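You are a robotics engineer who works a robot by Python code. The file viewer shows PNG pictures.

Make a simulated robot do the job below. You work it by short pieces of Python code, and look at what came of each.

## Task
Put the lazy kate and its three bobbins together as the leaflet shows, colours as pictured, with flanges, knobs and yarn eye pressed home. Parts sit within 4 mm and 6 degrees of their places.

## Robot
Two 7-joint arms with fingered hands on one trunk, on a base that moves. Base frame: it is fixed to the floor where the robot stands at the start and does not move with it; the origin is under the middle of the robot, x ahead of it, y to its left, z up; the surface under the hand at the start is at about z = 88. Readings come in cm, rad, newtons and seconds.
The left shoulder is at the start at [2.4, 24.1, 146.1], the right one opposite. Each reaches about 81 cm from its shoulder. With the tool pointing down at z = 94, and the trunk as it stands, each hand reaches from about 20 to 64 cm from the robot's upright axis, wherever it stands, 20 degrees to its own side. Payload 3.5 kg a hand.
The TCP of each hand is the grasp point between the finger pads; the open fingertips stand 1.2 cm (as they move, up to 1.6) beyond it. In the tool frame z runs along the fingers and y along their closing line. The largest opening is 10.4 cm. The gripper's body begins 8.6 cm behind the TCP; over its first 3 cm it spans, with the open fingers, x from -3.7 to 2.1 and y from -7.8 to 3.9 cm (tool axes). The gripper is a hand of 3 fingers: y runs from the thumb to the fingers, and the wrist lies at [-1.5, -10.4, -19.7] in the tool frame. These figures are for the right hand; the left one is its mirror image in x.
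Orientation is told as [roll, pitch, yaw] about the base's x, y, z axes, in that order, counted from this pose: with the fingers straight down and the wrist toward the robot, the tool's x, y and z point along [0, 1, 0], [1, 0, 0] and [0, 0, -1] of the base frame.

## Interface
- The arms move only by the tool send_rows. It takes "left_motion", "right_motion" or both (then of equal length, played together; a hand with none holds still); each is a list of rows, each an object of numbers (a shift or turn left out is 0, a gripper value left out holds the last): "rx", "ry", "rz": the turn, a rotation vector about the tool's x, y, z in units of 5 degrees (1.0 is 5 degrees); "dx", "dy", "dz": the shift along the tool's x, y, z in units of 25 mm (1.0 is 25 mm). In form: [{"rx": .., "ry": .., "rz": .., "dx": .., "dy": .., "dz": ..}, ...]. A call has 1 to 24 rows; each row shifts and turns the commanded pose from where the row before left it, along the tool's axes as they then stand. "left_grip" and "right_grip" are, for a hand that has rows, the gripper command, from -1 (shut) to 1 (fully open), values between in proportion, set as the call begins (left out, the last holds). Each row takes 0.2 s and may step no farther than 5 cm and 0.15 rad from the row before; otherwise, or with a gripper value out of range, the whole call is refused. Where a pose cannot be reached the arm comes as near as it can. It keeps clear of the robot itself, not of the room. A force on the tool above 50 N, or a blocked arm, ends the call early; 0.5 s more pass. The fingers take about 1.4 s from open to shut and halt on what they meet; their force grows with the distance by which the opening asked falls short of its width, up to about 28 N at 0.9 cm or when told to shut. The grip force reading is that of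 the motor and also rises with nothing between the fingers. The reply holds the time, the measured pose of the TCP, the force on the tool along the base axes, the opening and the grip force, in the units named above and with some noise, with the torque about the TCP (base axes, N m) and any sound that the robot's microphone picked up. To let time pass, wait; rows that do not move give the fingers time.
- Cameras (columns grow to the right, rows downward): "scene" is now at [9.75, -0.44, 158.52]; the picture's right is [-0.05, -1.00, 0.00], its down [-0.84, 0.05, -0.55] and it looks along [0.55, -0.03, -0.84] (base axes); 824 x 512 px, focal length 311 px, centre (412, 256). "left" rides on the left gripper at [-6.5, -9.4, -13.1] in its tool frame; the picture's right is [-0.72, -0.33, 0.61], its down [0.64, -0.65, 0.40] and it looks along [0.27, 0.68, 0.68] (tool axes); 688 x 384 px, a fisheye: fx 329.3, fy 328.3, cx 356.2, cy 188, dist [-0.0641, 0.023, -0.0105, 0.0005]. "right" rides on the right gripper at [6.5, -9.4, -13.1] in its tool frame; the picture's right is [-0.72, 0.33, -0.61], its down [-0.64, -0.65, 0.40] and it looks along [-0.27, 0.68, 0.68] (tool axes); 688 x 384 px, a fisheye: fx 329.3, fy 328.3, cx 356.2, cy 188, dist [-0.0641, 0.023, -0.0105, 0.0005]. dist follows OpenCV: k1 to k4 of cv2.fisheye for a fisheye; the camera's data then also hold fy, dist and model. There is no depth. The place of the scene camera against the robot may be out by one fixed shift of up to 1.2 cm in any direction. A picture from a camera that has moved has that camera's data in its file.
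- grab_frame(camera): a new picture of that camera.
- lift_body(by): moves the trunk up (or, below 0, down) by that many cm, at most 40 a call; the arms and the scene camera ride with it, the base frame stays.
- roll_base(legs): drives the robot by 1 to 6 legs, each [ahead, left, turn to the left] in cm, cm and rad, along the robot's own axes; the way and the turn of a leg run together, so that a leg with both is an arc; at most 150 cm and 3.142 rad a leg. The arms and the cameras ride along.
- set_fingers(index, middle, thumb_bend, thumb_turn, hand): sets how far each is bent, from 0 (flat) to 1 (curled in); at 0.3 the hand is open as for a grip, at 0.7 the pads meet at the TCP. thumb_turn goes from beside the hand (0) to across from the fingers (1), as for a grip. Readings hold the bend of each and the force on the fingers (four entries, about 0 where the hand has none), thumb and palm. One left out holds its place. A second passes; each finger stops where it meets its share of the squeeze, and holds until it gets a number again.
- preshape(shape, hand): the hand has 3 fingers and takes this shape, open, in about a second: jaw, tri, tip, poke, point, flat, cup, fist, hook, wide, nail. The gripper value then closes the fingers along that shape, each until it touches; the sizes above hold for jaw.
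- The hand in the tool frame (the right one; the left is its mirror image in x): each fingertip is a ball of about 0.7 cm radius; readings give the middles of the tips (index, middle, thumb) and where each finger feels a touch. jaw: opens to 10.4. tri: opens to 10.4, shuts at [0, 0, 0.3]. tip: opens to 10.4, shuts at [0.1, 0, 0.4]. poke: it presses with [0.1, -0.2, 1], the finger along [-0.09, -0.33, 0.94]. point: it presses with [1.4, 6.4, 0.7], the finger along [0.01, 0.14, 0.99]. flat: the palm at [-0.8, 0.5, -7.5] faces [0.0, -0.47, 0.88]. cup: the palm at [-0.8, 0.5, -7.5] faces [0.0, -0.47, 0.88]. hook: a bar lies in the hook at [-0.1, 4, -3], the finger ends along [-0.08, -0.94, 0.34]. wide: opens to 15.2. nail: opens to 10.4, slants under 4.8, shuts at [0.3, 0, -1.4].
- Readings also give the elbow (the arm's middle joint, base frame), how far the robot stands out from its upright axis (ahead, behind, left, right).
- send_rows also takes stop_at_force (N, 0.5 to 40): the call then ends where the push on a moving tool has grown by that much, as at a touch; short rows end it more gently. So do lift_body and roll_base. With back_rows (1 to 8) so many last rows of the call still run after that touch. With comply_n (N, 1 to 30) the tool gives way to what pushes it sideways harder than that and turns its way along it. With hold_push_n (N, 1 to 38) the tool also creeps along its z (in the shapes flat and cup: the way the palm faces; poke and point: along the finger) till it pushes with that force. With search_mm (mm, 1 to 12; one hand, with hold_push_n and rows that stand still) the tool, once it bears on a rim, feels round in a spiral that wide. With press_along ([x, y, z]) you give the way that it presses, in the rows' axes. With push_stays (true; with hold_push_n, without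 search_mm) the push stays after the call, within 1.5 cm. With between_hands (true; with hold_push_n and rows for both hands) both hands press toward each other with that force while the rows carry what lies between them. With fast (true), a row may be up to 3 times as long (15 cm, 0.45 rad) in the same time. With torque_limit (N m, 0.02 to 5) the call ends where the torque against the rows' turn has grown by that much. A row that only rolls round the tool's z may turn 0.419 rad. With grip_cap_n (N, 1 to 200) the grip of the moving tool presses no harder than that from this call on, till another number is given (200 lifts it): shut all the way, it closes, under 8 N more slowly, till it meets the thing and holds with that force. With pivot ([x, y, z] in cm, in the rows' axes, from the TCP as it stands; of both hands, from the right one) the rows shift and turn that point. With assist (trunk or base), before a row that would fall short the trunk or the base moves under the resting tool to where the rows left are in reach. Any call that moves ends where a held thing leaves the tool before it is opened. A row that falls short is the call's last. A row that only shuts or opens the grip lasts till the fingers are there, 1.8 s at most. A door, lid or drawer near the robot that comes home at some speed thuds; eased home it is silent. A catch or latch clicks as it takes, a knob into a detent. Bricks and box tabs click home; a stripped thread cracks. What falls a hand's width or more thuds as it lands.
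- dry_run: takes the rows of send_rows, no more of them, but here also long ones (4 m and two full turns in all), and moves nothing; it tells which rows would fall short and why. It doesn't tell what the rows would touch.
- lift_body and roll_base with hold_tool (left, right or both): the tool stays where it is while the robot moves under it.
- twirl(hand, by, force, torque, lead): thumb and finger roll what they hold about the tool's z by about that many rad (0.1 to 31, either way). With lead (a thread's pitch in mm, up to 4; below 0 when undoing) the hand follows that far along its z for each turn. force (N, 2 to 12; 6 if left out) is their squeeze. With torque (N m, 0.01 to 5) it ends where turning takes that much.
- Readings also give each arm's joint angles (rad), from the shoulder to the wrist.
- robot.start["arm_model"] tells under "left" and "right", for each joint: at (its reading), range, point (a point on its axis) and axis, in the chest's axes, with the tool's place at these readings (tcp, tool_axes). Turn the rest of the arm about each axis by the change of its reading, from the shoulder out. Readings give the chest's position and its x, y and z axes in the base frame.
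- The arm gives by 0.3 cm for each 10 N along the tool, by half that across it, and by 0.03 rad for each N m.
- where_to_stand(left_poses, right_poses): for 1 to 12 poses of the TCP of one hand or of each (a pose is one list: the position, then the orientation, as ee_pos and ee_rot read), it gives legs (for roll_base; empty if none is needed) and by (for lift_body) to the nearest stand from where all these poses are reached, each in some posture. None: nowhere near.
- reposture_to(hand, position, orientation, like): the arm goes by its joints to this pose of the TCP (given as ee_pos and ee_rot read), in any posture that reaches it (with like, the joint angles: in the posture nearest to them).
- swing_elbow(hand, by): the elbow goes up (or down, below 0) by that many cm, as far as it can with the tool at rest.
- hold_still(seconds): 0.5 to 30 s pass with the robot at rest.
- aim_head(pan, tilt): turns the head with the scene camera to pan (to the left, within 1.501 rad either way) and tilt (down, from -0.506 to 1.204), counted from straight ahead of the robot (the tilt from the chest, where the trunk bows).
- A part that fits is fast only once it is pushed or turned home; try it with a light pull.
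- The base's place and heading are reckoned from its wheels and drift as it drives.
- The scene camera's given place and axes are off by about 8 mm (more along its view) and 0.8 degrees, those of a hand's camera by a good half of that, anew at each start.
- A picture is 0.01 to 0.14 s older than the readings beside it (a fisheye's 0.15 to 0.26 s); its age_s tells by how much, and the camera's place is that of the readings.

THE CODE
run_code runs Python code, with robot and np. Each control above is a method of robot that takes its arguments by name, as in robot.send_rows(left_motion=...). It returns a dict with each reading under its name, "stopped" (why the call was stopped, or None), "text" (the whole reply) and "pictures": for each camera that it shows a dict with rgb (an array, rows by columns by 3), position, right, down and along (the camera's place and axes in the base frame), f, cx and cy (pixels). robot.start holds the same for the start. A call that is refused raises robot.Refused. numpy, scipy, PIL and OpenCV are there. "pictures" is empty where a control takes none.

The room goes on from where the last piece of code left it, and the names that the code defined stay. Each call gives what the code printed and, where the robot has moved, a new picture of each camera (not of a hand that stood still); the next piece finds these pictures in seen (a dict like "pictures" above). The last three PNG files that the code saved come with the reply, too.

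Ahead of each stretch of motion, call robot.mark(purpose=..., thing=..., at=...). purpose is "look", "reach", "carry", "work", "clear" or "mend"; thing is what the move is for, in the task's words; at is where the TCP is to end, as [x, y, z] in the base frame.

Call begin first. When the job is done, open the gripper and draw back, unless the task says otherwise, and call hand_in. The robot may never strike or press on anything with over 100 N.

Request:
begin()

```text
The code runs in /workdir/runs/start0.
t: 0.0
left_ee_pos: [39.8, 50.46, 120.74]
left_ee_rot: [0.001, 0.001, 0.0]
left_wrist_force: [-0.2, 0.5, -0.3]
left_ft_torque: [0.01, 0.01, 0.01]
left_gripper_width: 10.38
left_gripper_force: 0.1
left_shape: jaw
left_bend: [0.3, 0.3, 0.3, 0.97]
left_finger forces: [0.0, 0.0, 0.1, 0.1, 0.1, 0.0]
left_fingertips: [[-0.58, 5.86, 0.29], [1.1, 5.9, 0.41], [0.0, -5.88, 0.21]]
left_joint angles: [0.051, 0.805, 0.501, 1.869, 0.916, -1.532, -0.106]
left_elbow: [5.8, 46.74, 126.36]
right_ee_pos: [51.61, -26.42, 114.8]
right_ee_rot: [0.001, 0.001, -0.001]
right_wrist_force: [-0.6, -0.1, -0.9]
right_ft_torque: [0.0, 0.02, 0.0]
right_gripper_width: 10.38
right_gripper_force: 0.0
right_shape: jaw
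right_bend: [0.3, 0.3, 0.3, 0.97]
right_finger forces: [0.0, 0.0, 0.1, 0.0, 0.0, 0.0]
right_fingertips: [[0.55, 5.82, 0.34], [-1.11, 5.88, 0.43], [-0.03, -5.9, 0.21]]
right_joint angles: [0.569, 0.637, -0.506, 1.803, 0.504, -1.4, 0.55]
right_elbow: [17.99, -41.05, 126.06]
trunk travel left (down, up): [-55.5, 19.9]
robot x, y, heading: [0.04, 0.08, 0.002]
stands out: [59.2, 24.0, 56.3, 48.5]
chest position: [0.34, -0.05, 146.17]
chest axes: [[0.9999, 0.0, -0.0111], [0.0, 1.0, 0.0], [0.0111, 0.0, 0.9999]]
head pan, tilt: [-0.054, 0.991]
at 0 s; pictures: scene, right, left
```

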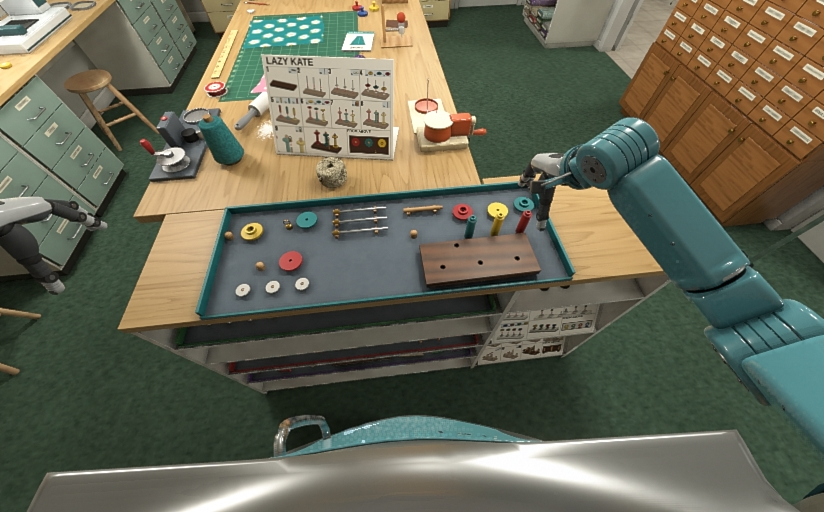

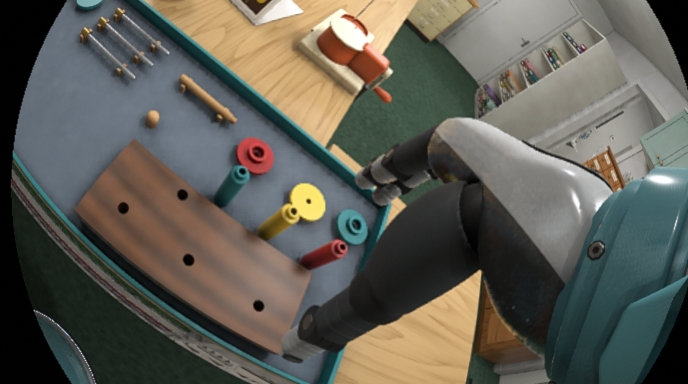

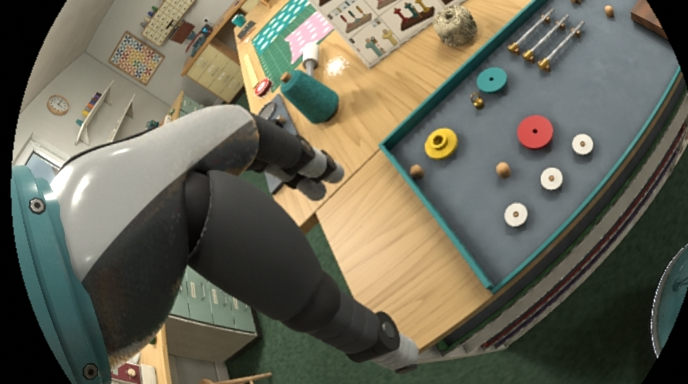

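```python
from PIL import Image
import os
print(os.getcwd(), os.listdir('.'))
S=robot.start
print(S.keys())
for k,p in S['pictures'].items():
    print(k,{a:(b if a!='rgb' else b.shape) for a,b in p.items()})
def crop(p,box,s,name):
    im=Image.fromarray(p['rgb'] if isinstance(p,dict) else p).crop(box)
    im=im.resize((int(im.width*s),int(im.height*s)),Image.LANCZOS); im.save(name)
sc=S['pictures']['scene']
crop(sc,(255,45,410,170),8,'leaf.png')
crop(sc,(190,175,400,325),6,'l.png')
crop(sc,(380,175,590,325),6,'r.png')
print(S['arm_model'])
```

```text
/workdir/runs/start0 ['now.json', '.link', '.new', '.mark', '.shown', 'printed.txt', 'pics']
dict_keys(['stopped', 'text', 't', 'left_ee_pos', 'left_ee_rot', 'left_wrist_force', 'left_ft_torque', 'left_gripper_width', 'left_gripper_force', 'left_shape', 'left_bend', 'left_finger forces', 'left_fingertips', 'left_joint angles', 'left_elbow', 'right_ee_pos', 'right_ee_rot', 'right_wrist_force', 'right_ft_torque', 'right_gripper_width', 'right_gripper_force', 'right_shape', 'right_bend', 'right_finger forces', 'right_fingertips', 'right_joint angles', 'right_elbow', 'trunk travel left (down, up)', 'robot x, y, heading', 'stands out', 'chest position', 'chest axes', 'head pan, tilt', 'pictures', 'arm_model'])
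scene {'position': array([  9.75,  -0.44, 158.52]), 'right': array([-0.0543, -0.9985,  0.    ]), 'down': array([-0.8357,  0.0454, -0.5473]), 'along': array([ 0.5465, -0.0297, -0.8369]), 'f': 311.0, 'cx': 412.0, 'cy': 256.0, 'age_s': 0.03, 'rgb': (512, 824, 3)}
right {'position': array([ 42.12, -19.85, 128.02]), 'right': array([ 0.3269, -0.7193,  0.6131]), 'down': array([-0.6533, -0.6407, -0.4034]), 'along': array([ 0.6829, -0.2686, -0.6793]), 'f': 329.3, 'cx': 356.2, 'cy': 188.0, 'fy': 328.3, 'dist': array([-0.0641,  0.023 , -0.0105,  0.0005]), 'model': 'fisheye', 'age_s': 0.195, 'rgb': (384, 688, 3)}
left {'position': array([ 30.4 ,  44.01, 133.95]), 'right': array([-0.3262, -0.7193, -0.6133]), 'down': array([-0.6531,  0.6405, -0.4039]), 'along': array([ 0.6833,  0.2687, -0.6789]), 'f': 329.3, 'cx': 356.2, 'cy': 188.0, 'fy': 328.3, 'dist': array([-0.0641,  0.023 , -0.0105,  0.0005]), 'model': 'fisheye', 'age_s': 0.199, 'rgb': (384, 688, 3)}
{'left': {'at': [0.05096, 0.80495, 0.50056, 1.86837, 0.917, -1.53222, -0.10681], 'range': [[-1.15192, 2.96706], [-0.40143, 2.56563], [-2.56563, 2.56563], [0.03491, 2.51327], [-2.86234, 2.86234], [-2.00713, 2.00713], [-3.00197, 3.00197]], 'point': [[2.0, 17.35, 0.0], [2.0, 24.05, 0.0], [2.32, 30.57, -6.26], [5.53, 46.75, -19.76], [13.57, 49.96, -16.2], [28.91, 51.98, -5.29], [32.27, 51.98, -9.65]], 'axis': [[0.0, -1.0, 0.0], [0.9987, 0.0, 0.051], [-0.0353, -0.7208, 0.6923], [0.5116, -0.6081, -0.607], [-0.8104, -0.1067, -0.5761], [0.0845, -0.9943, 0.0653], [-0.6106, 0.0001, 0.7919]], 'slides': [False, False, False, False, False, False, False], 'tcp': [39.58, 50.46, -24.9], 'tool_axes': [[0.0, 1.0, -0.0002], [0.9999, 0.0, 0.011], [0.011, -0.0002, -0.9999]]}, 'right': {'at': [0.56933, 0.63705, -0.50527, 1.80258, 0.50388, -1.4001, 0.55013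], 'range': [[-1.15192, 2.96706], [-0.40143, 2.56563], [-2.56563, 2.56563], [0.03491, 2.51327], [-2.86234, 2.86234], [-2.00713, 2.00713], [-3.00197, 3.00197]], 'point': [[2.0, -17.35, 0.0], [2.0, -24.05, 0.0], [5.92, -29.43, -6.13], [17.63, -40.87, -19.76], [26.28, -37.69, -18.13], [40.84, -27.93, -10.97], [44.2, -27.93, -15.32]], 'axis': [[0.0, -1.0, 0.0], [-0.8423, 0.0, -0.539], [0.4333, -0.5948, -0.6771], [0.1272, -0.7034, 0.6993], [0.7688, 0.5154, 0.3786], [0.414, -0.8523, 0.3196], [0.6109, -0.0002, -0.7917]], 'slides': [False, False, False, False, False, False, False], 'tcp': [51.5, -26.43, -30.57], 'tool_axes': [[-0.0001, 1.0, -0.0003], [0.9999, 0.0001, 0.0114], [0.0114, -0.0003, -0.9999]]}}
at 0 s; pictures: leaf.png, l.png, r.png
```

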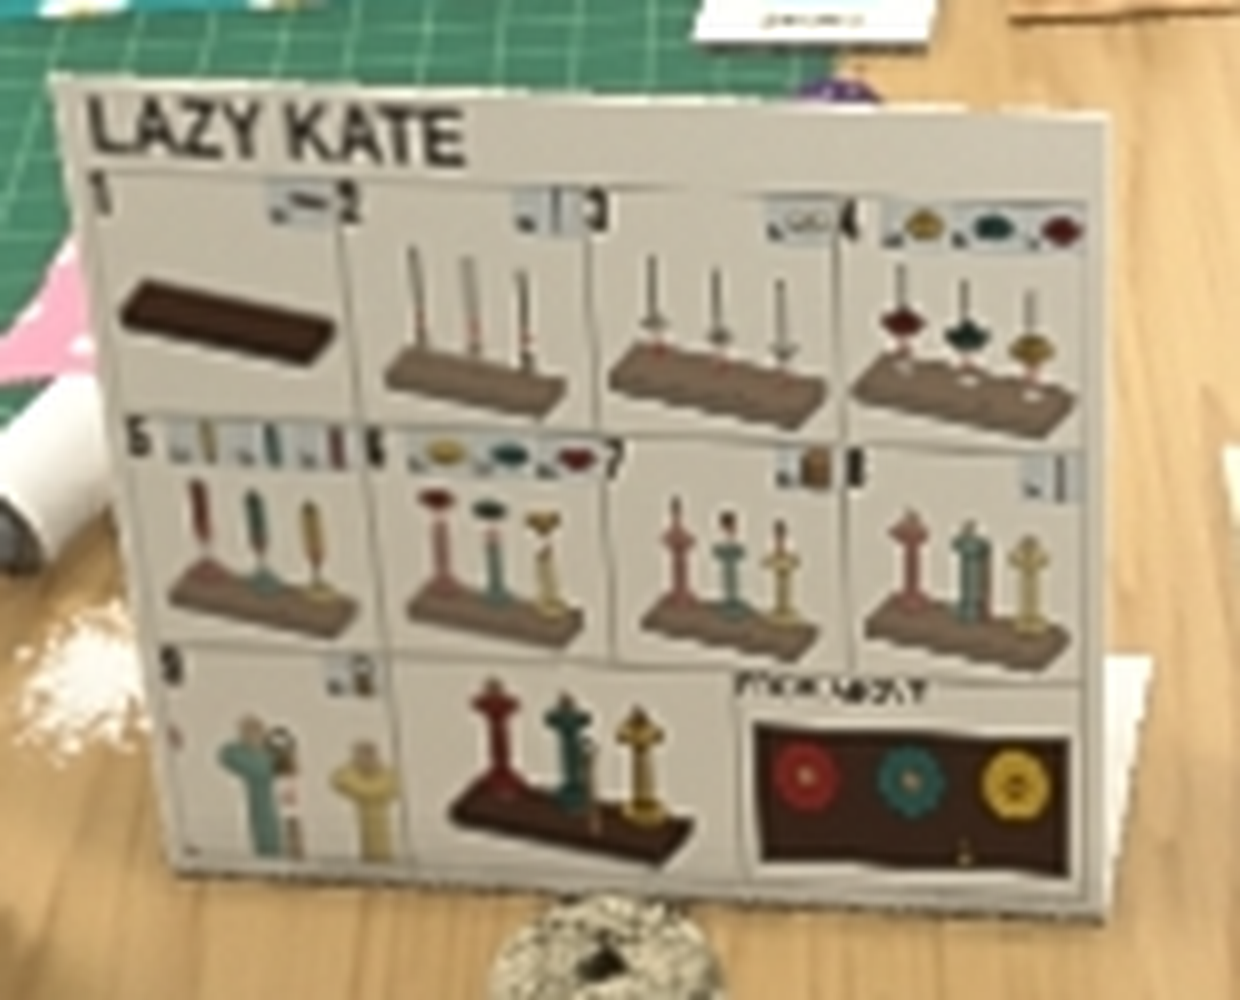

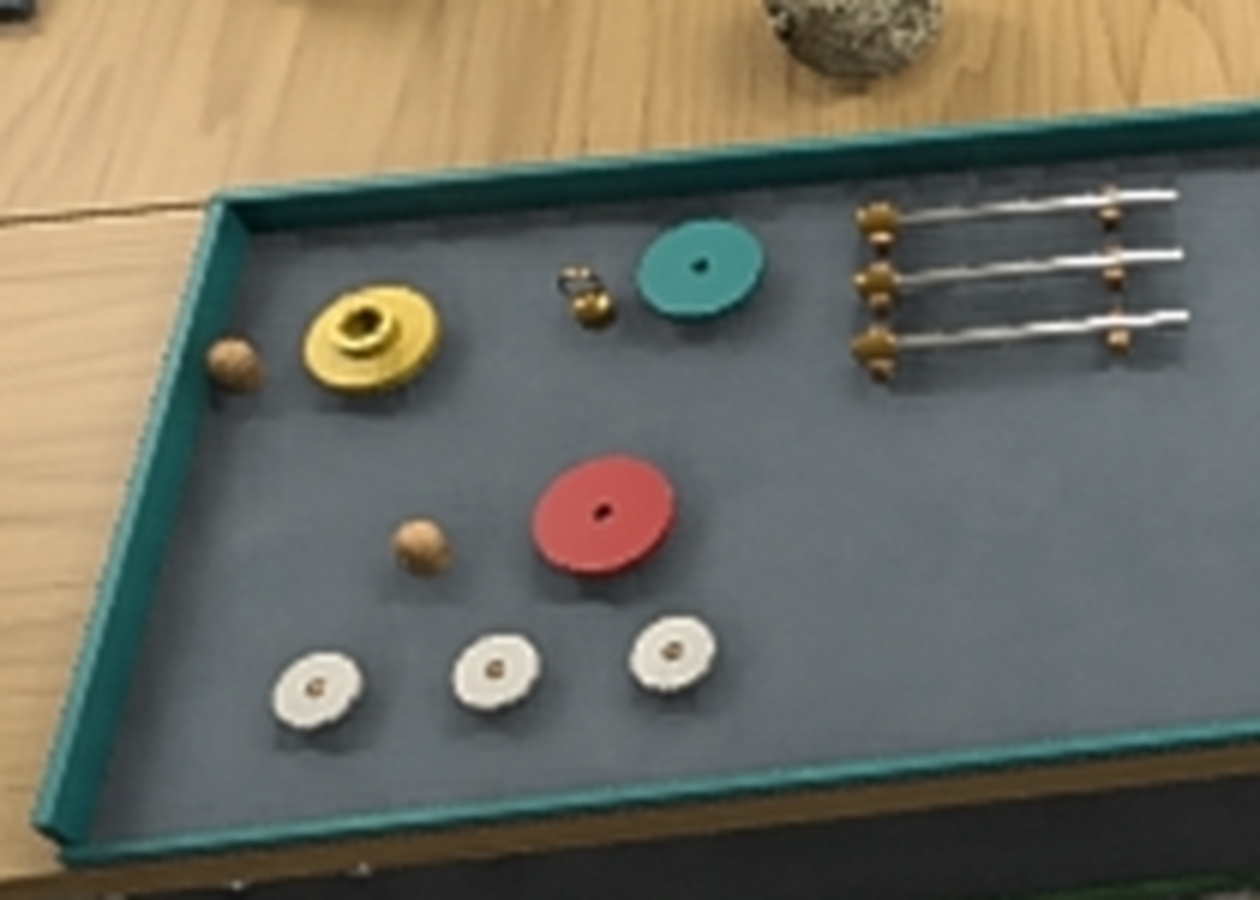

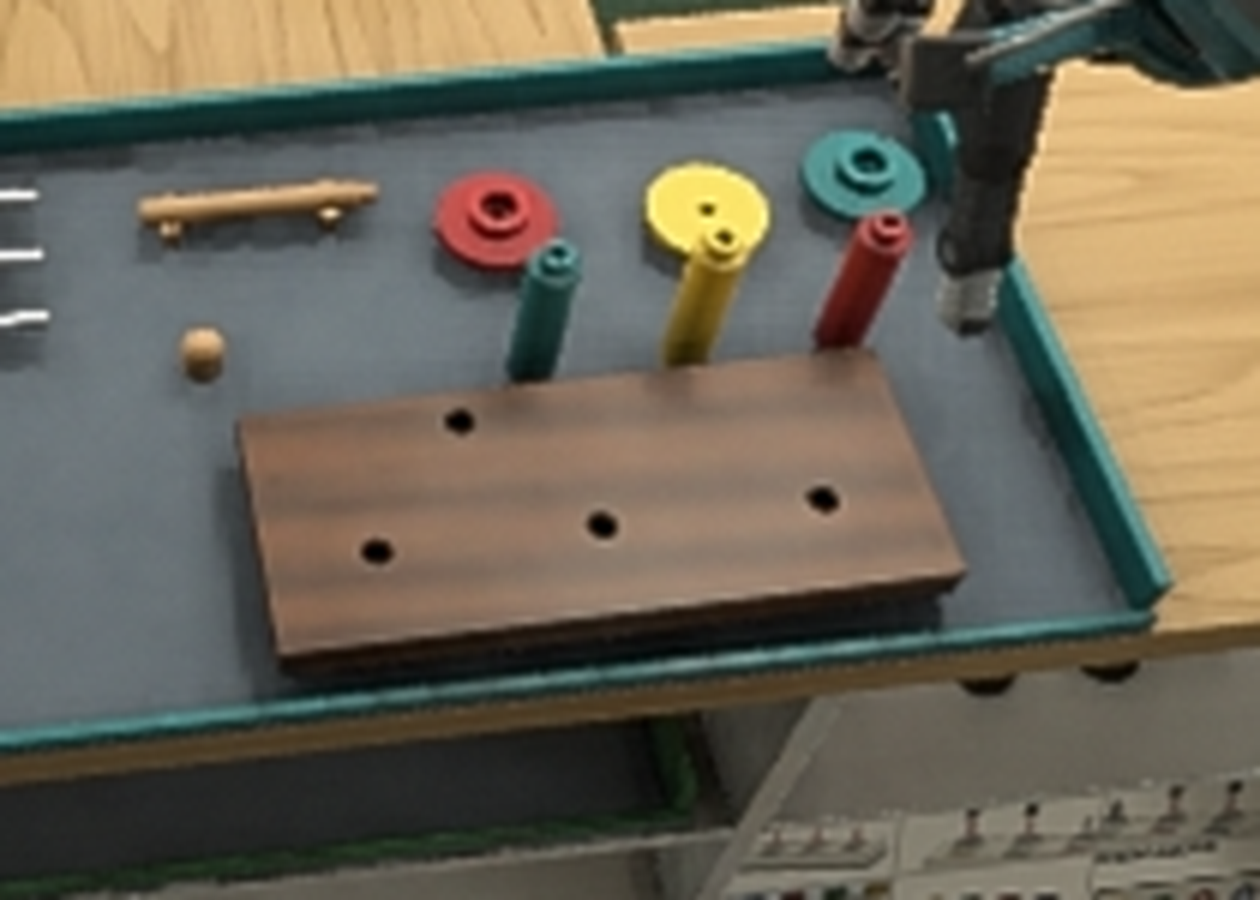

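```python
import time, cv2
def grab(cam,n=1):
    ps=[robot.grab_frame(camera=cam) for i in range(n)]
    ps=[p['pictures'][cam] if 'pictures' in p else p for p in ps]
    p=dict(ps[-1]); p['rgb']=np.clip(np.mean([q['rgb'].astype(float) for q in ps],0)+.5,0,255).astype(np.uint8)
    return p
r=robot.grab_frame(camera='scene'); print(r.keys()); print(r.get('text'))
P0={c:grab(c,8) for c in ['scene','left','right']}
crop(P0['scene'],(470,290,620,375),8,'a.png')
crop(P0['left'],(320,0,688,260),4,'b.png')
crop(P0['right'],(40,0,420,380),3.5,'c.png')
```

```text
dict_keys(['stopped', 'text', 'taken', 'pictures'])
taken
at 0 s; pictures: a.png, b.png, c.png
```

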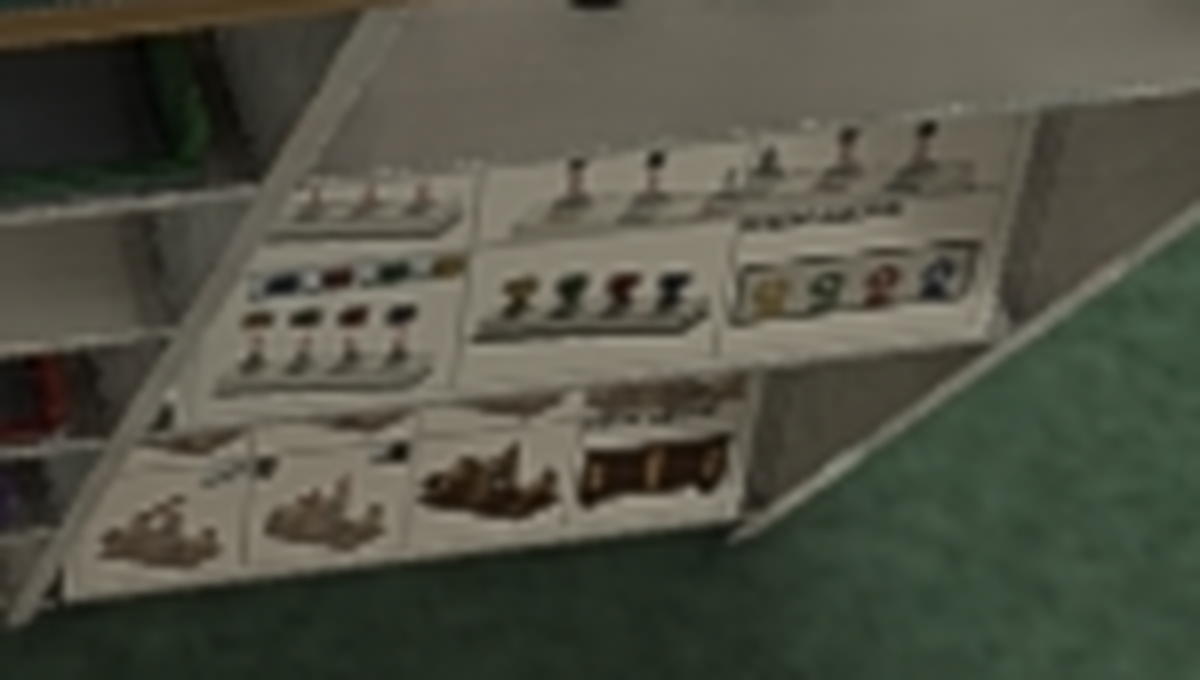

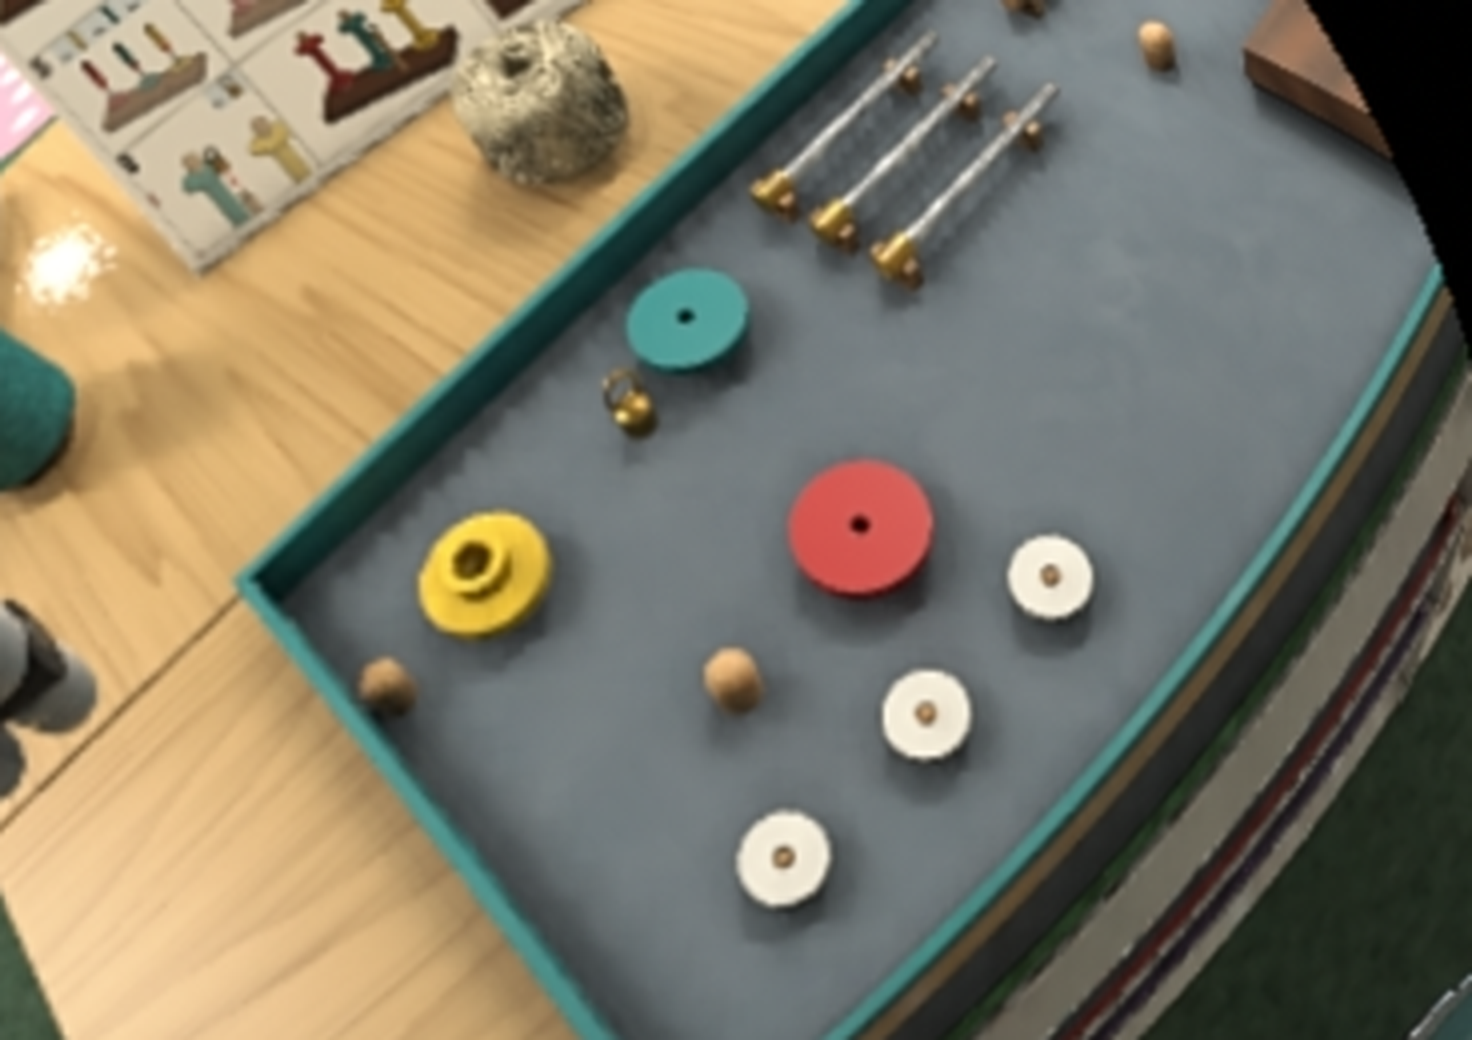

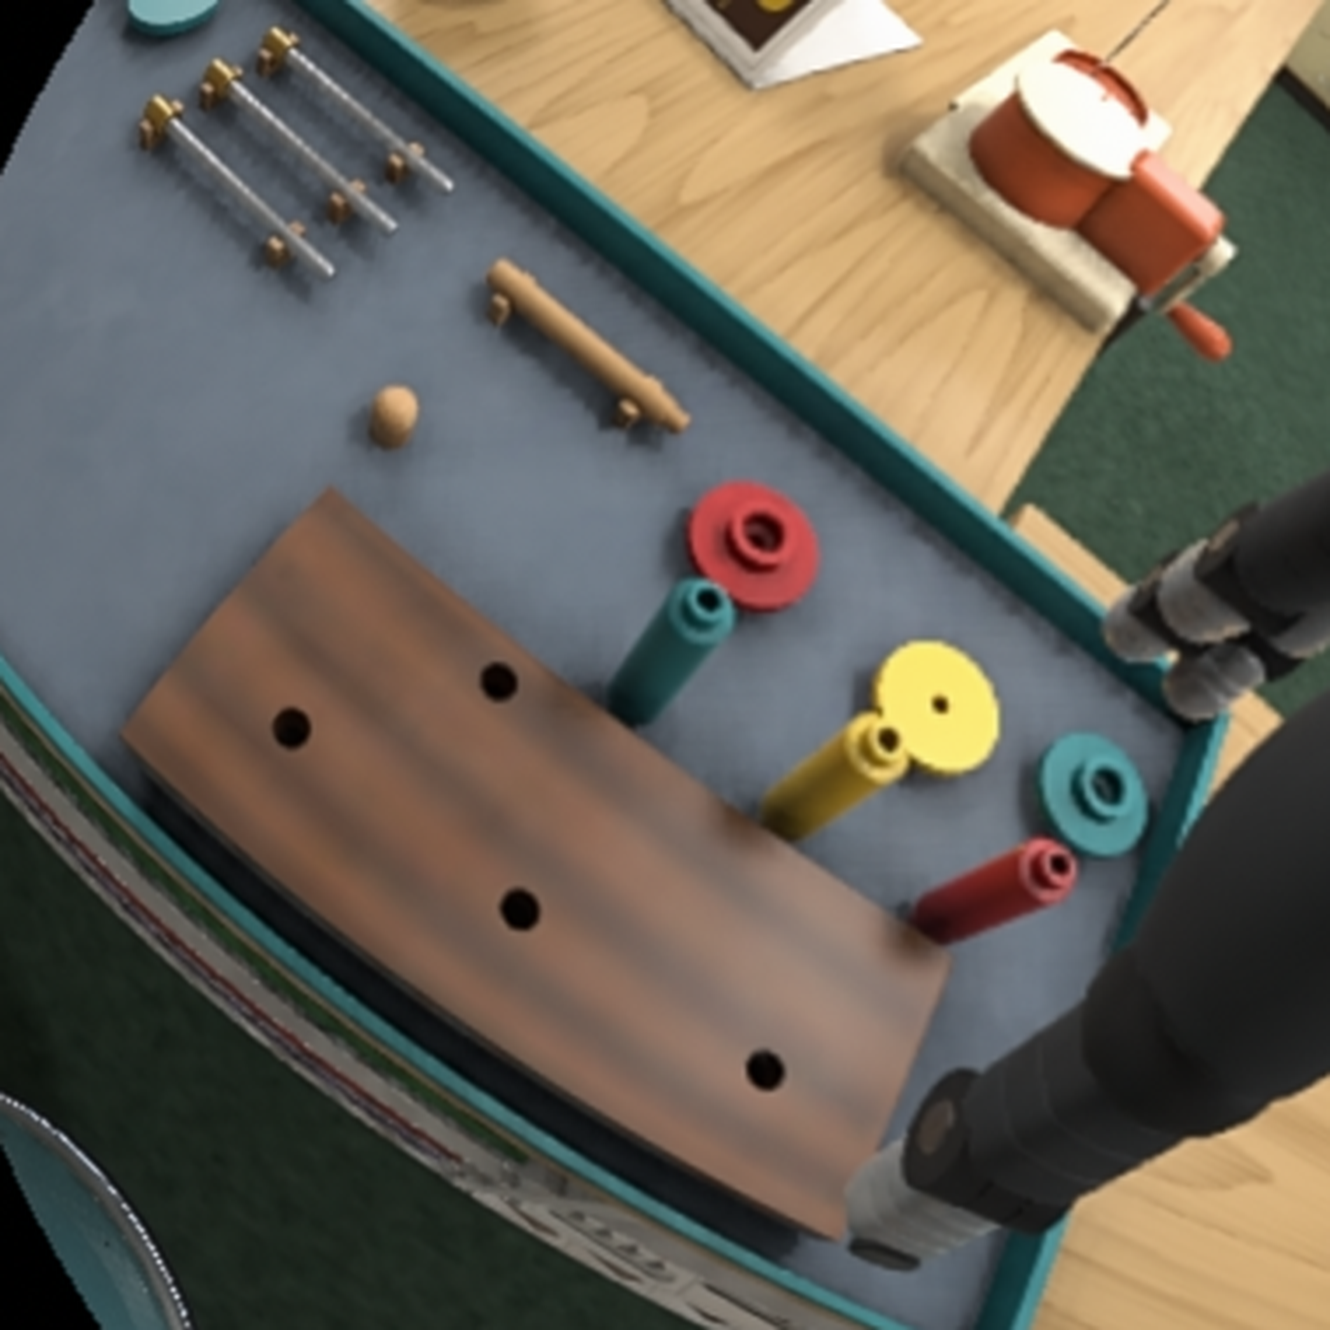

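```python
lib = r'''
import numpy as np, cv2
from PIL import Image, ImageDraw
from scipy.spatial.transform import Rotation as Rot
from scipy.optimize import least_squares
np.set_printoptions(precision=3,suppress=True,linewidth=160)
def camR(p): return np.array([p['right'],p['down'],p['along']],float).T
def proj(p,X):
    X=np.asarray(X,float); c=(X-p['position'])@camR(p)
    if p.get('model')=='fisheye':
        r=np.hypot(c[...,0],c[...,1]); th=np.arctan2(r,c[...,2]); k=p['dist']
        td=th*(1+k[0]*th**2+k[1]*th**4+k[2]*th**6+k[3]*th**8); s=td/np.maximum(r,1e-9)
        return np.stack([p['f']*c[...,0]*s+p['cx'],p['fy']*c[...,1]*s+p['cy']],-1)
    return np.stack([p['f']*c[...,0]/c[...,2]+p['cx'],p['f']*c[...,1]/c[...,2]+p['cy']],-1)
def ray(p,uv):
    uv=np.asarray(uv,float)
    if p.get('model')=='fisheye':
        x=(uv[...,0]-p['cx'])/p['f']; y=(uv[...,1]-p['cy'])/p['fy']; td=np.hypot(x,y); k=p['dist']; th=td.copy()
        for i in range(12):
            th=th-(th*(1+k[0]*th**2+k[1]*th**4+k[2]*th**6+k[3]*th**8)-td)/(1+3*k[0]*th**2+5*k[1]*th**4+7*k[2]*th**6+9*k[3]*th**8)
        s=np.sin(th)/np.maximum(td,1e-9); c=np.stack([x*s,y*s,np.cos(th)],-1)
    else:
        c=np.stack([(uv[...,0]-p['cx'])/p['f'],(uv[...,1]-p['cy'])/p['f'],np.ones_like(uv[...,0])],-1)
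    d=c@camR(p).T
    return d/np.linalg.norm(d,axis=-1,keepdims=True)
def onz(p,uv,z):
    d=ray(p,uv); t=(z-p['position'][2])/d[...,2]
    return p['position']+d*np.asarray(t)[...,None]
def tri(obs):
    A=np.zeros((3,3)); b=np.zeros(3)
    for p,uv in obs:
        d=ray(p,uv); M=np.eye(3)-np.outer(d,d); A+=M; b+=M@p['position']
    X=np.linalg.solve(A,b)
    return X,[np.round(proj(p,X)-np.array(uv),1).tolist() for p,uv in obs]
def crop(p,box,s,name,pts=None,grid=0):
    im=Image.fromarray(p['rgb'] if isinstance(p,dict) else p).crop(box)
    im=im.resize((int(im.width*s),int(im.height*s)),Image.BICUBIC)
    d=ImageDraw.Draw(im)
    if grid:
        for u in range((box[0]//grid+1)*grid,box[2],grid):
            x=(u+.5-box[0])*s; d.line([x,0,x,8],fill=(255,255,0)); d.text((x+2,8),str(u),fill=(255,255,0))
        for v in range((box[1]//grid+1)*grid,box[3],grid):
            y=(v+.5-box[1])*s; d.line([0,y,8,y],fill=(255,255,0)); d.text((10,y-4),str(v),fill=(255,255,0))
    if pts is not None:
        for u,v in np.reshape(pts,(-1,2)):
            x=(u+.5-box[0])*s; y=(v+.5-box[1])*s; d.ellipse([x-1.5,y-1.5,x+1.5,y+1.5],fill=(255,0,255))
    if name: im.save(name)
    return im
def unc(box,s,x,y): return np.array([box[0]+x/s-.5,box[1]+y/s-.5])
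R0=np.array([[0,1,0],[1,0,0],[0,0,-1]],float).T
def rpy2R(r): return Rot.from_euler('xyz',r).as_matrix()@R0
def R2rpy(R): return Rot.from_matrix(R@R0.T).as_euler('xyz')
'''
open('lib.py','w').write(lib); exec(lib)
sl=lambda x,y: unc((190,175),6,x,y)
sr=lambda x,y: unc((380,175),6,x,y)
lf=lambda x,y: unc((320,0),4,x,y)
rt=lambda x,y: unc((40,0),3.5,x,y)
OBS={
'hL':dict(scene=sr(377,551),right=rt(291,728)),
'hM':dict(scene=sr(602,525),right=rt(520,909)),
'hR':dict(scene=sr(822,498),right=rt(765,1070)),
'hP':dict(scene=sr(459,421),right=rt(498,681)),
'cFL':dict(scene=sr(240,420),right=rt(331,486)),
'cNL':dict(scene=sr(279,657),right=rt(122,735)),
'cFR':dict(scene=sr(873,350),right=rt(952,960)),
'cNR':dict(scene=sr(965,572),right=rt(843,1240)),
'coreT':dict(scene=sr(558,254),right=rt(707,599)),
'coreY':dict(scene=sr(723,236),right=rt(888,739)),
'coreR':dict(scene=sr(888,224),right=rt(1058,863)),
'botR':dict(scene=sr(499,205),right=rt(762,532)),
'botT':dict(scene=sr(868,161),right=rt(1102,788)),
'topY':dict(scene=sr(708,209),right=rt(940,704)),
'knob1':dict(scene=sr(202,352),right=rt(394,415),left=lf(1156,45)),
'rod1tip':dict(scene=sl(1187,317),right=rt(331,272),left=lf(1053,90)),
'rod2tip':dict(scene=sl(1182,254),right=rt(394,227),left=lf(992,61)),
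'rod3tip':dict(scene=sl(1178,195),right=rt(451,186),left=lf(932,37)),
'rod1br':dict(scene=sl(876,346),right=rt(160,115),left=lf(895,256)),
'rod2br':dict(scene=sl(877,281),right=rt(222,78),left=lf(833,221)),
'rod3br':dict(scene=sl(879,218),right=rt(279,45),left=lf(774,190)),
'postL':dict(scene=sr(140,211),right=rt(497,270)),
'postR':dict(scene=sr(378,192),right=rt(685,425)),
'topT':dict(scene=sl(700,265),left=lf(685,316)),
'topR':dict(scene=sl(602,512),left=lf(859,524)),
'botY':dict(scene=sl(362,321),left=lf(472,560)),
'w1':dict(scene=sl(316,687),left=lf(783,857)),
'w2':dict(scene=sl(495,669),left=lf(926,712)),
'w3':dict(scene=sl(672,651),left=lf(1050,575)),
'knob2':dict(scene=sl(421,546),left=lf(733,679)),
'knob3':dict(scene=sl(235,364),left=lf(387,685)),
'eyeRing':dict(scene=sl(579,279),left=lf(622,389)),
'eyeBase':dict(scene=sl(592,306),left=lf(634,414)),
'trayFL':dict(scene=sl(217,200),left=lf(243,580)),
}
for k,o in OBS.items():
    X,e=tri([(P0[c],uv) for c,uv in o.items()]); print(k,X,e)
```

```text
hL [ 51.994 -10.224  89.284] [[-1.7, -2.1], [-0.3, 6.1]]
hM [ 53.31  -20.547  88.056] [[-1.8, -1.3], [0.9, 4.7]]
hR [ 54.838 -31.494  86.487] [[-1.0, -0.3], [1.1, 1.8]]
hP [ 58.966 -14.804  88.995] [[-1.6, -2.2], [-0.8, 5.8]]
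cFL [59.318 -4.788 89.777] [[-1.4, -3.2], [-2.3, 7.0]]
cNL [47.138 -5.531 89.13 ] [[-1.9, -2.3], [-0.2, 6.5]]
cFR [ 65.551 -37.582  83.248] [[-1.0, -0.3], [1.0, 1.6]]
cNR [ 50.691 -37.396  86.107] [[-0.1, 0.0], [0.0, 0.1]]
coreT [ 63.099 -19.034  95.808] [[-1.2, -2.9], [-2.3, 6.7]]
coreY [ 65.571 -27.439  93.273] [[-1.4, -1.9], [-0.5, 4.9]]
coreR [ 72.503 -39.63   84.859] [[-1.1, -0.4], [0.9, 1.8]]
botR [ 71.591 -18.602  89.661] [[-0.7, -2.8], [-2.7, 5.1]]
botT [ 82.146 -42.586  79.489] [[-1.2, -1.0], [0.3, 2.7]]
topY [ 73.634 -30.063  86.219] [[-1.2, -2.3], [-1.3, 4.7]]
knob1 [64.119 -3.665 89.441] [[-0.2, -4.8], [-2.0, 2.8], [2.7, 3.5]]
rod1tip [66.488  3.706 89.741] [[-0.7, -5.0], [-2.1, 3.5], [3.0, 3.3]]
rod2tip [70.44   3.879 89.825] [[-0.6, -5.2], [-2.2, 3.1], [3.3, 3.4]]
rod3tip [74.386  4.141 89.857] [[-1.0, -5.5], [-2.0, 3.0], [3.8, 3.5]]
rod1br [65.689 18.399 89.636] [[-1.0, -5.2], [-1.4, 2.6], [4.0, 4.1]]
rod2br [69.691 18.61  89.678] [[-0.8, -5.3], [-1.7, 2.3], [4.1, 4.1]]
rod3br [73.615 18.84  89.795] [[-0.9, -5.2], [-1.5, 1.9], [4.3, 4.0]]
postL [72.851 -0.995 89.037] [[-0.5, -3.1], [-3.5, 4.9]]
postR [ 73.095 -12.842  89.513] [[-0.5, -3.3], [-3.6, 5.4]]
topT [71.447 27.462 89.201] [[-0.9, -4.9], [5.7, 5.4]]
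topR [57.444 29.933 88.466] [[-0.0, -4.3], [4.4, 5.8]]
botY [68.863 43.148 89.217] [[-1.1, -5.2], [6.1, 5.8]]
w1 [49.942 41.434 86.626] [[0.7, -3.5], [2.8, 5.2]]
w2 [49.962 33.476 87.518] [[0.5, -3.7], [3.2, 5.4]]
w3 [50.1   25.796 88.116] [[0.4, -3.7], [3.3, 5.2]]
knob2 [56.843 38.284 87.252] [[0.1, -4.3], [4.2, 5.8]]
knob3 [68.233 49.901 87.238] [[-1.1, -5.3], [6.0, 6.0]]
eyeRing [69.862 32.678 90.21 ] [[-0.9, -4.6], [5.4, 5.2]]
eyeBase [69.976 32.749 88.176] [[-0.9, -4.9], [5.6, 5.5]]
trayFL [76.445 51.873 90.262] [[-2.4, -5.9], [7.5, 5.5]]
at 0 s; pictures: none, as the robot has not moved
```

```python
lib2=r'''
CAL={c:np.zeros(6) for c in ['scene','left','right']}
def fix(p,cam,e=None):
    e=CAL[cam] if e is None else e
    R=camR(p); U,_,Vt=np.linalg.svd(R); R=U@Vt
    q=dict(p); q['position']=np.asarray(p['position'])+R@e[:3]
    R2=R@Rot.from_rotvec(e[3:]).as_matrix()
    q['right'],q['down'],q['along']=R2.T
    return q
SIG={'scene':np.array([.7,.7,1.0,.009,.009,.009]),'left':np.array([.28,.28,.4,.005,.005,.005]),'right':np.array([.28,.28,.4,.005,.005,.005])}
def BA(obs,X0,extra=None,known={},verbose=True):
    # obs: list of (name, cam, pic, uv, sigma)
    names=[n for n in dict.fromkeys(o[0] for o in obs) if n not in known]; cams=list(CAL)
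    groups={}
    for o in obs: groups.setdefault(id(o[2]),[]).append(o)
    def unpack(x):
        return {c:x[6*i:6*i+6] for i,c in enumerate(cams)},{**known,**{n:x[18+3*i:21+3*i] for i,n in enumerate(names)}}
    def res(x):
        E,X=unpack(x); r=[E[c]/SIG[c] for c in cams]
        for g in groups.values():
            q=fix(g[0][2],g[0][1],E[g[0][1]])
            r.append(((proj(q,np.array([X[o[0]] for o in g]))-np.array([o[3] for o in g]))/np.array([o[4] for o in g])[:,None]).ravel())
        if extra: r.append(np.asarray(extra(X,E),float))
        return np.concatenate(r)
    x0=np.concatenate([CAL[c] for c in cams]+[X0[n] for n in names])
    s=least_squares(res,x0,loss='soft_l1',f_scale=2,x_scale='jac')
    E,X=unpack(s.x); C=np.linalg.inv(s.jac.T@s.jac); sd=np.sqrt(np.diag(C))
    if verbose:
        for i,c in enumerate(cams): print(c,E[c][:3],np.degrees(E[c][3:]),'sd',sd[6*i:6*i+3],np.degrees(sd[6*i+3:6*i+6]))
        for i,n in enumerate(names):
            er=[np.round(proj(fix(o[2],o[1],E[o[1]]),X[n])-o[3],1).tolist() for o in obs if o[0]==n]
            print(n,np.round(X[n],2),np.round(sd[18+3*i:21+3*i],2),er if verbose>1 else round(float(np.abs(er).max()),1))
    return E,X
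'''
open('lib2.py','w').write(lib2); exec(lib2)
obs=[(k,c,P0[c],uv,.4 if k[0] in 'hwtb' or k.startswith('core') else .8) for k,o in OBS.items() for c,uv in o.items()]
X0={k:tri([(P0[c],uv) for c,uv in o.items()])[0] for k,o in OBS.items()}
def extra(X,E):
    r=[]
    for g in [['hL','hM','hR','hP','cFL','cNL','cFR','cNR'],['coreT','coreY','coreR'],['botR','botT','botY'],['topY','topT','topR'],['w1','w2','w3'],['knob1','knob2','knob3'],['rod1tip','rod2tip','rod3tip','rod1br','rod2br','rod3br'],['postL','postR']]:
        z=np.array([X[n][2] for n in g]); r+=list((z-z.mean())/.05)
    return r
E,X=BA(obs,X0,extra,verbose=2)
```

```text
scene [ 0.241 -0.931 -1.298] [ 0.542 -0.578  0.542] sd [0.462 0.47  0.429] [0.315 0.276 0.188]
left [0.165 0.084 0.61 ] [-0.284  0.246 -0.094] sd [0.277 0.264 0.396] [0.279 0.264 0.195]
right [ 0.03  -0.013 -0.443] [0.117 0.039 0.123] sd [0.261 0.249 0.402] [0.248 0.254 0.205]
hL [ 51.96 -10.01  91.3 ] [0.39 0.29 0.56] [[-0.1, 0.1], [0.1, 0.0]]
hM [ 52.69 -19.94  91.29] [0.4  0.33 0.56] [[-0.1, -0.0], [0.0, 0.0]]
hR [ 53.39 -29.84  91.3 ] [0.41 0.41 0.56] [[0.1, 0.2], [0.0, -0.1]]
hP [ 58.61 -14.48  91.3 ] [0.44 0.31 0.56] [[-0.1, 0.1], [0.0, -0.0]]
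cFL [59.53 -4.55 91.29] [0.45 0.3  0.56] [[-0.2, -0.5], [-0.1, 0.2]]
cNL [47.24 -5.47 91.29] [0.37 0.29 0.56] [[0.3, -0.6], [-0.3, 0.0]]
cFR [ 61.42 -34.15  91.29] [0.49 0.47 0.56] [[-0.1, -0.0], [0.0, 0.0]]
cNR [ 49.47 -35.15  91.29] [0.4  0.47 0.56] [[0.4, -0.6], [-0.3, 0.1]]
coreT [ 62.68 -18.65  97.84] [0.51 0.33 0.61] [[-0.2, -0.1], [0.0, 0.1]]
coreY [ 63.11 -26.11  97.84] [0.53 0.39 0.61] [[0.2, 0.2], [-0.0, -0.1]]
coreR [ 63.5  -33.48  97.84] [0.54 0.47 0.61] [[0.0, -0.4], [-0.1, 0.1]]
botR [ 71.56 -18.28  91.2 ] [0.56 0.35 0.58] [[0.1, 0.1], [0.0, -0.1]]
botT [ 73.02 -36.92  91.2 ] [0.6  0.53 0.58] [[-0.2, 0.6], [0.2, -0.1]]
topY [ 71.45 -28.78  90.33] [0.55 0.44 0.55] [[-0.0, -0.1], [-0.0, 0.0]]
knob1 [64.61 -3.26 89.71] [0.49 0.29 0.58] [[0.3, -0.0], [-0.0, -0.3], [0.3, 0.1]]
rod1tip [66.94  4.2  90.18] [0.5  0.28 0.56] [[-0.1, -0.2], [-0.3, 0.1], [-0.1, -0.6]]
rod2tip [70.98  4.36 90.18] [0.53 0.29 0.56] [[-0.0, -0.3], [-0.3, 0.2], [-0.2, -0.3]]
rod3tip [74.99  4.64 90.18] [0.56 0.3  0.56] [[-0.4, -0.5], [-0.1, 0.4], [0.0, -0.1]]
rod1br [66.05 18.94 90.18] [0.49 0.3  0.56] [[0.2, 0.1], [0.1, -0.3], [0.1, 0.2]]
rod2br [70.1  19.14 90.19] [0.52 0.3  0.56] [[0.5, 0.1], [-0.0, -0.2], [-0.1, 0.2]]
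rod3br [74.1  19.38 90.19] [0.56 0.31 0.56] [[0.4, 0.4], [0.3, -0.1], [-0.1, 0.5]]
postL [73.46 -0.66 89.99] [0.67 0.35 0.72] [[0.3, 0.2], [-0.0, -0.2]]
postR [ 74.08 -12.5   89.99] [0.68 0.34 0.72] [[-0.4, -0.2], [0.1, 0.3]]
topT [71.7  28.05 90.33] [0.54 0.31 0.55] [[0.0, -0.1], [0.1, 0.1]]
topR [57.32 30.55 90.33] [0.43 0.3  0.55] [[-0.0, -0.1], [0.0, 0.0]]
botY [68.44 43.41 91.2 ] [0.54 0.39 0.58] [[-0.0, 0.0], [-0.0, -0.0]]
w1 [49.31 41.53 89.91] [0.39 0.35 0.53] [[-0.1, 0.2], [-0.0, -0.2]]
w2 [49.74 34.   89.92] [0.39 0.31 0.53] [[0.0, 0.1], [-0.0, -0.0]]
w3 [50.14 26.53 89.92] [0.39 0.28 0.53] [[0.0, 0.0], [-0.0, -0.0]]
knob2 [56.38 38.61 89.72] [0.45 0.35 0.58] [[0.2, 0.1], [-0.1, 0.1]]
knob3 [67.5  49.84 89.72] [0.56 0.46 0.58] [[0.2, -0.1], [-0.0, 0.2]]
eyeRing [69.85 33.21 91.58] [0.61 0.35 0.65] [[0.1, 0.5], [-0.2, -0.2]]
eyeBase [69.95 33.28 89.66] [0.62 0.35 0.68] [[0.0, 0.0], [-0.0, -0.0]]
trayFL [76.41 52.13 91.81] [0.69 0.49 0.66] [[-0.1, -0.4], [0.2, 0.2]]
at 0 s; pictures: none, as the robot has not moved
```

```python
for c in CAL: CAL[c]=E[c].copy()
XX=dict(X)
lib3=r'''
def rect(p,O,U,V,w,h,s,name=None,grid=1,pts=None):
    # picture of the plane O+u*U+v*V ; u to the right, v down ; s px per cm
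    u,v=np.meshgrid((np.arange(int(w*s))+.5)/s,(np.arange(int(h*s))+.5)/s)
    W=np.asarray(O,float)+u[...,None]*np.asarray(U,float)+v[...,None]*np.asarray(V,float)
    uv=proj(p,W).astype(np.float32)
    im=Image.fromarray(cv2.remap(p['rgb'],uv[...,0],uv[...,1],cv2.INTER_CUBIC))
    d=ImageDraw.Draw(im)
    if grid:
        for a in np.arange(0,w+1e-6,grid):
            for b in np.arange(0,h+1e-6,grid): d.ellipse([a*s-1,b*s-1,a*s+1,b*s+1],fill=(255,0,255))
    if name: im.save(name)
    return im
def top(p,c,z,w,h,s,name=None,grid=1):
    return rect(p,[c[0]+h/2,c[1]+w/2,z],[0,-1,0],[-1,0,0],w,h,s,name,grid)
def cat(ims,name,cols=None):
    cols=cols or len(ims); W=max(i.width for i in ims); H=max(i.height for i in ims); rows=-(-len(ims)//cols)
    o=Image.new('RGB',(W*cols,H*rows))
    for k,i in enumerate(ims): o.paste(i,((k%cols)*W,(k//cols)*H))
    o.save(name); return o
'''
open('lib3.py','w').write(lib3); exec(lib3)
F0={c:fix(P0[c],c) for c in P0}
cat([top(F0[c],XX[n],z,8,8,45) for n,c,z in [('botR','right',90.2),('topY','right',90.33),('botT','right',90.2),('coreT','right',97.84),('topR','left',90.33),('botY','left',90.2),('w3','left',89.8),('hM','right',91.3),('knob1','right',89.7),('knob2','left',89.7),('eyeBase','left',89.7),('botR','right',91.2)]],'a.png',4)
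cat([top(F0['right'],[70,12],90.18,20,12,50),top(F0['left'],[70,12],90.18,20,12,50)],'b.png',1)
cat([top(F0['right'],[74,-7],90.0,16,6,60),top(F0['scene'],[74,-7],90.0,16,6,60)],'c.png',1)
```

```text
at 0 s; pictures: a.png, b.png, c.png
```

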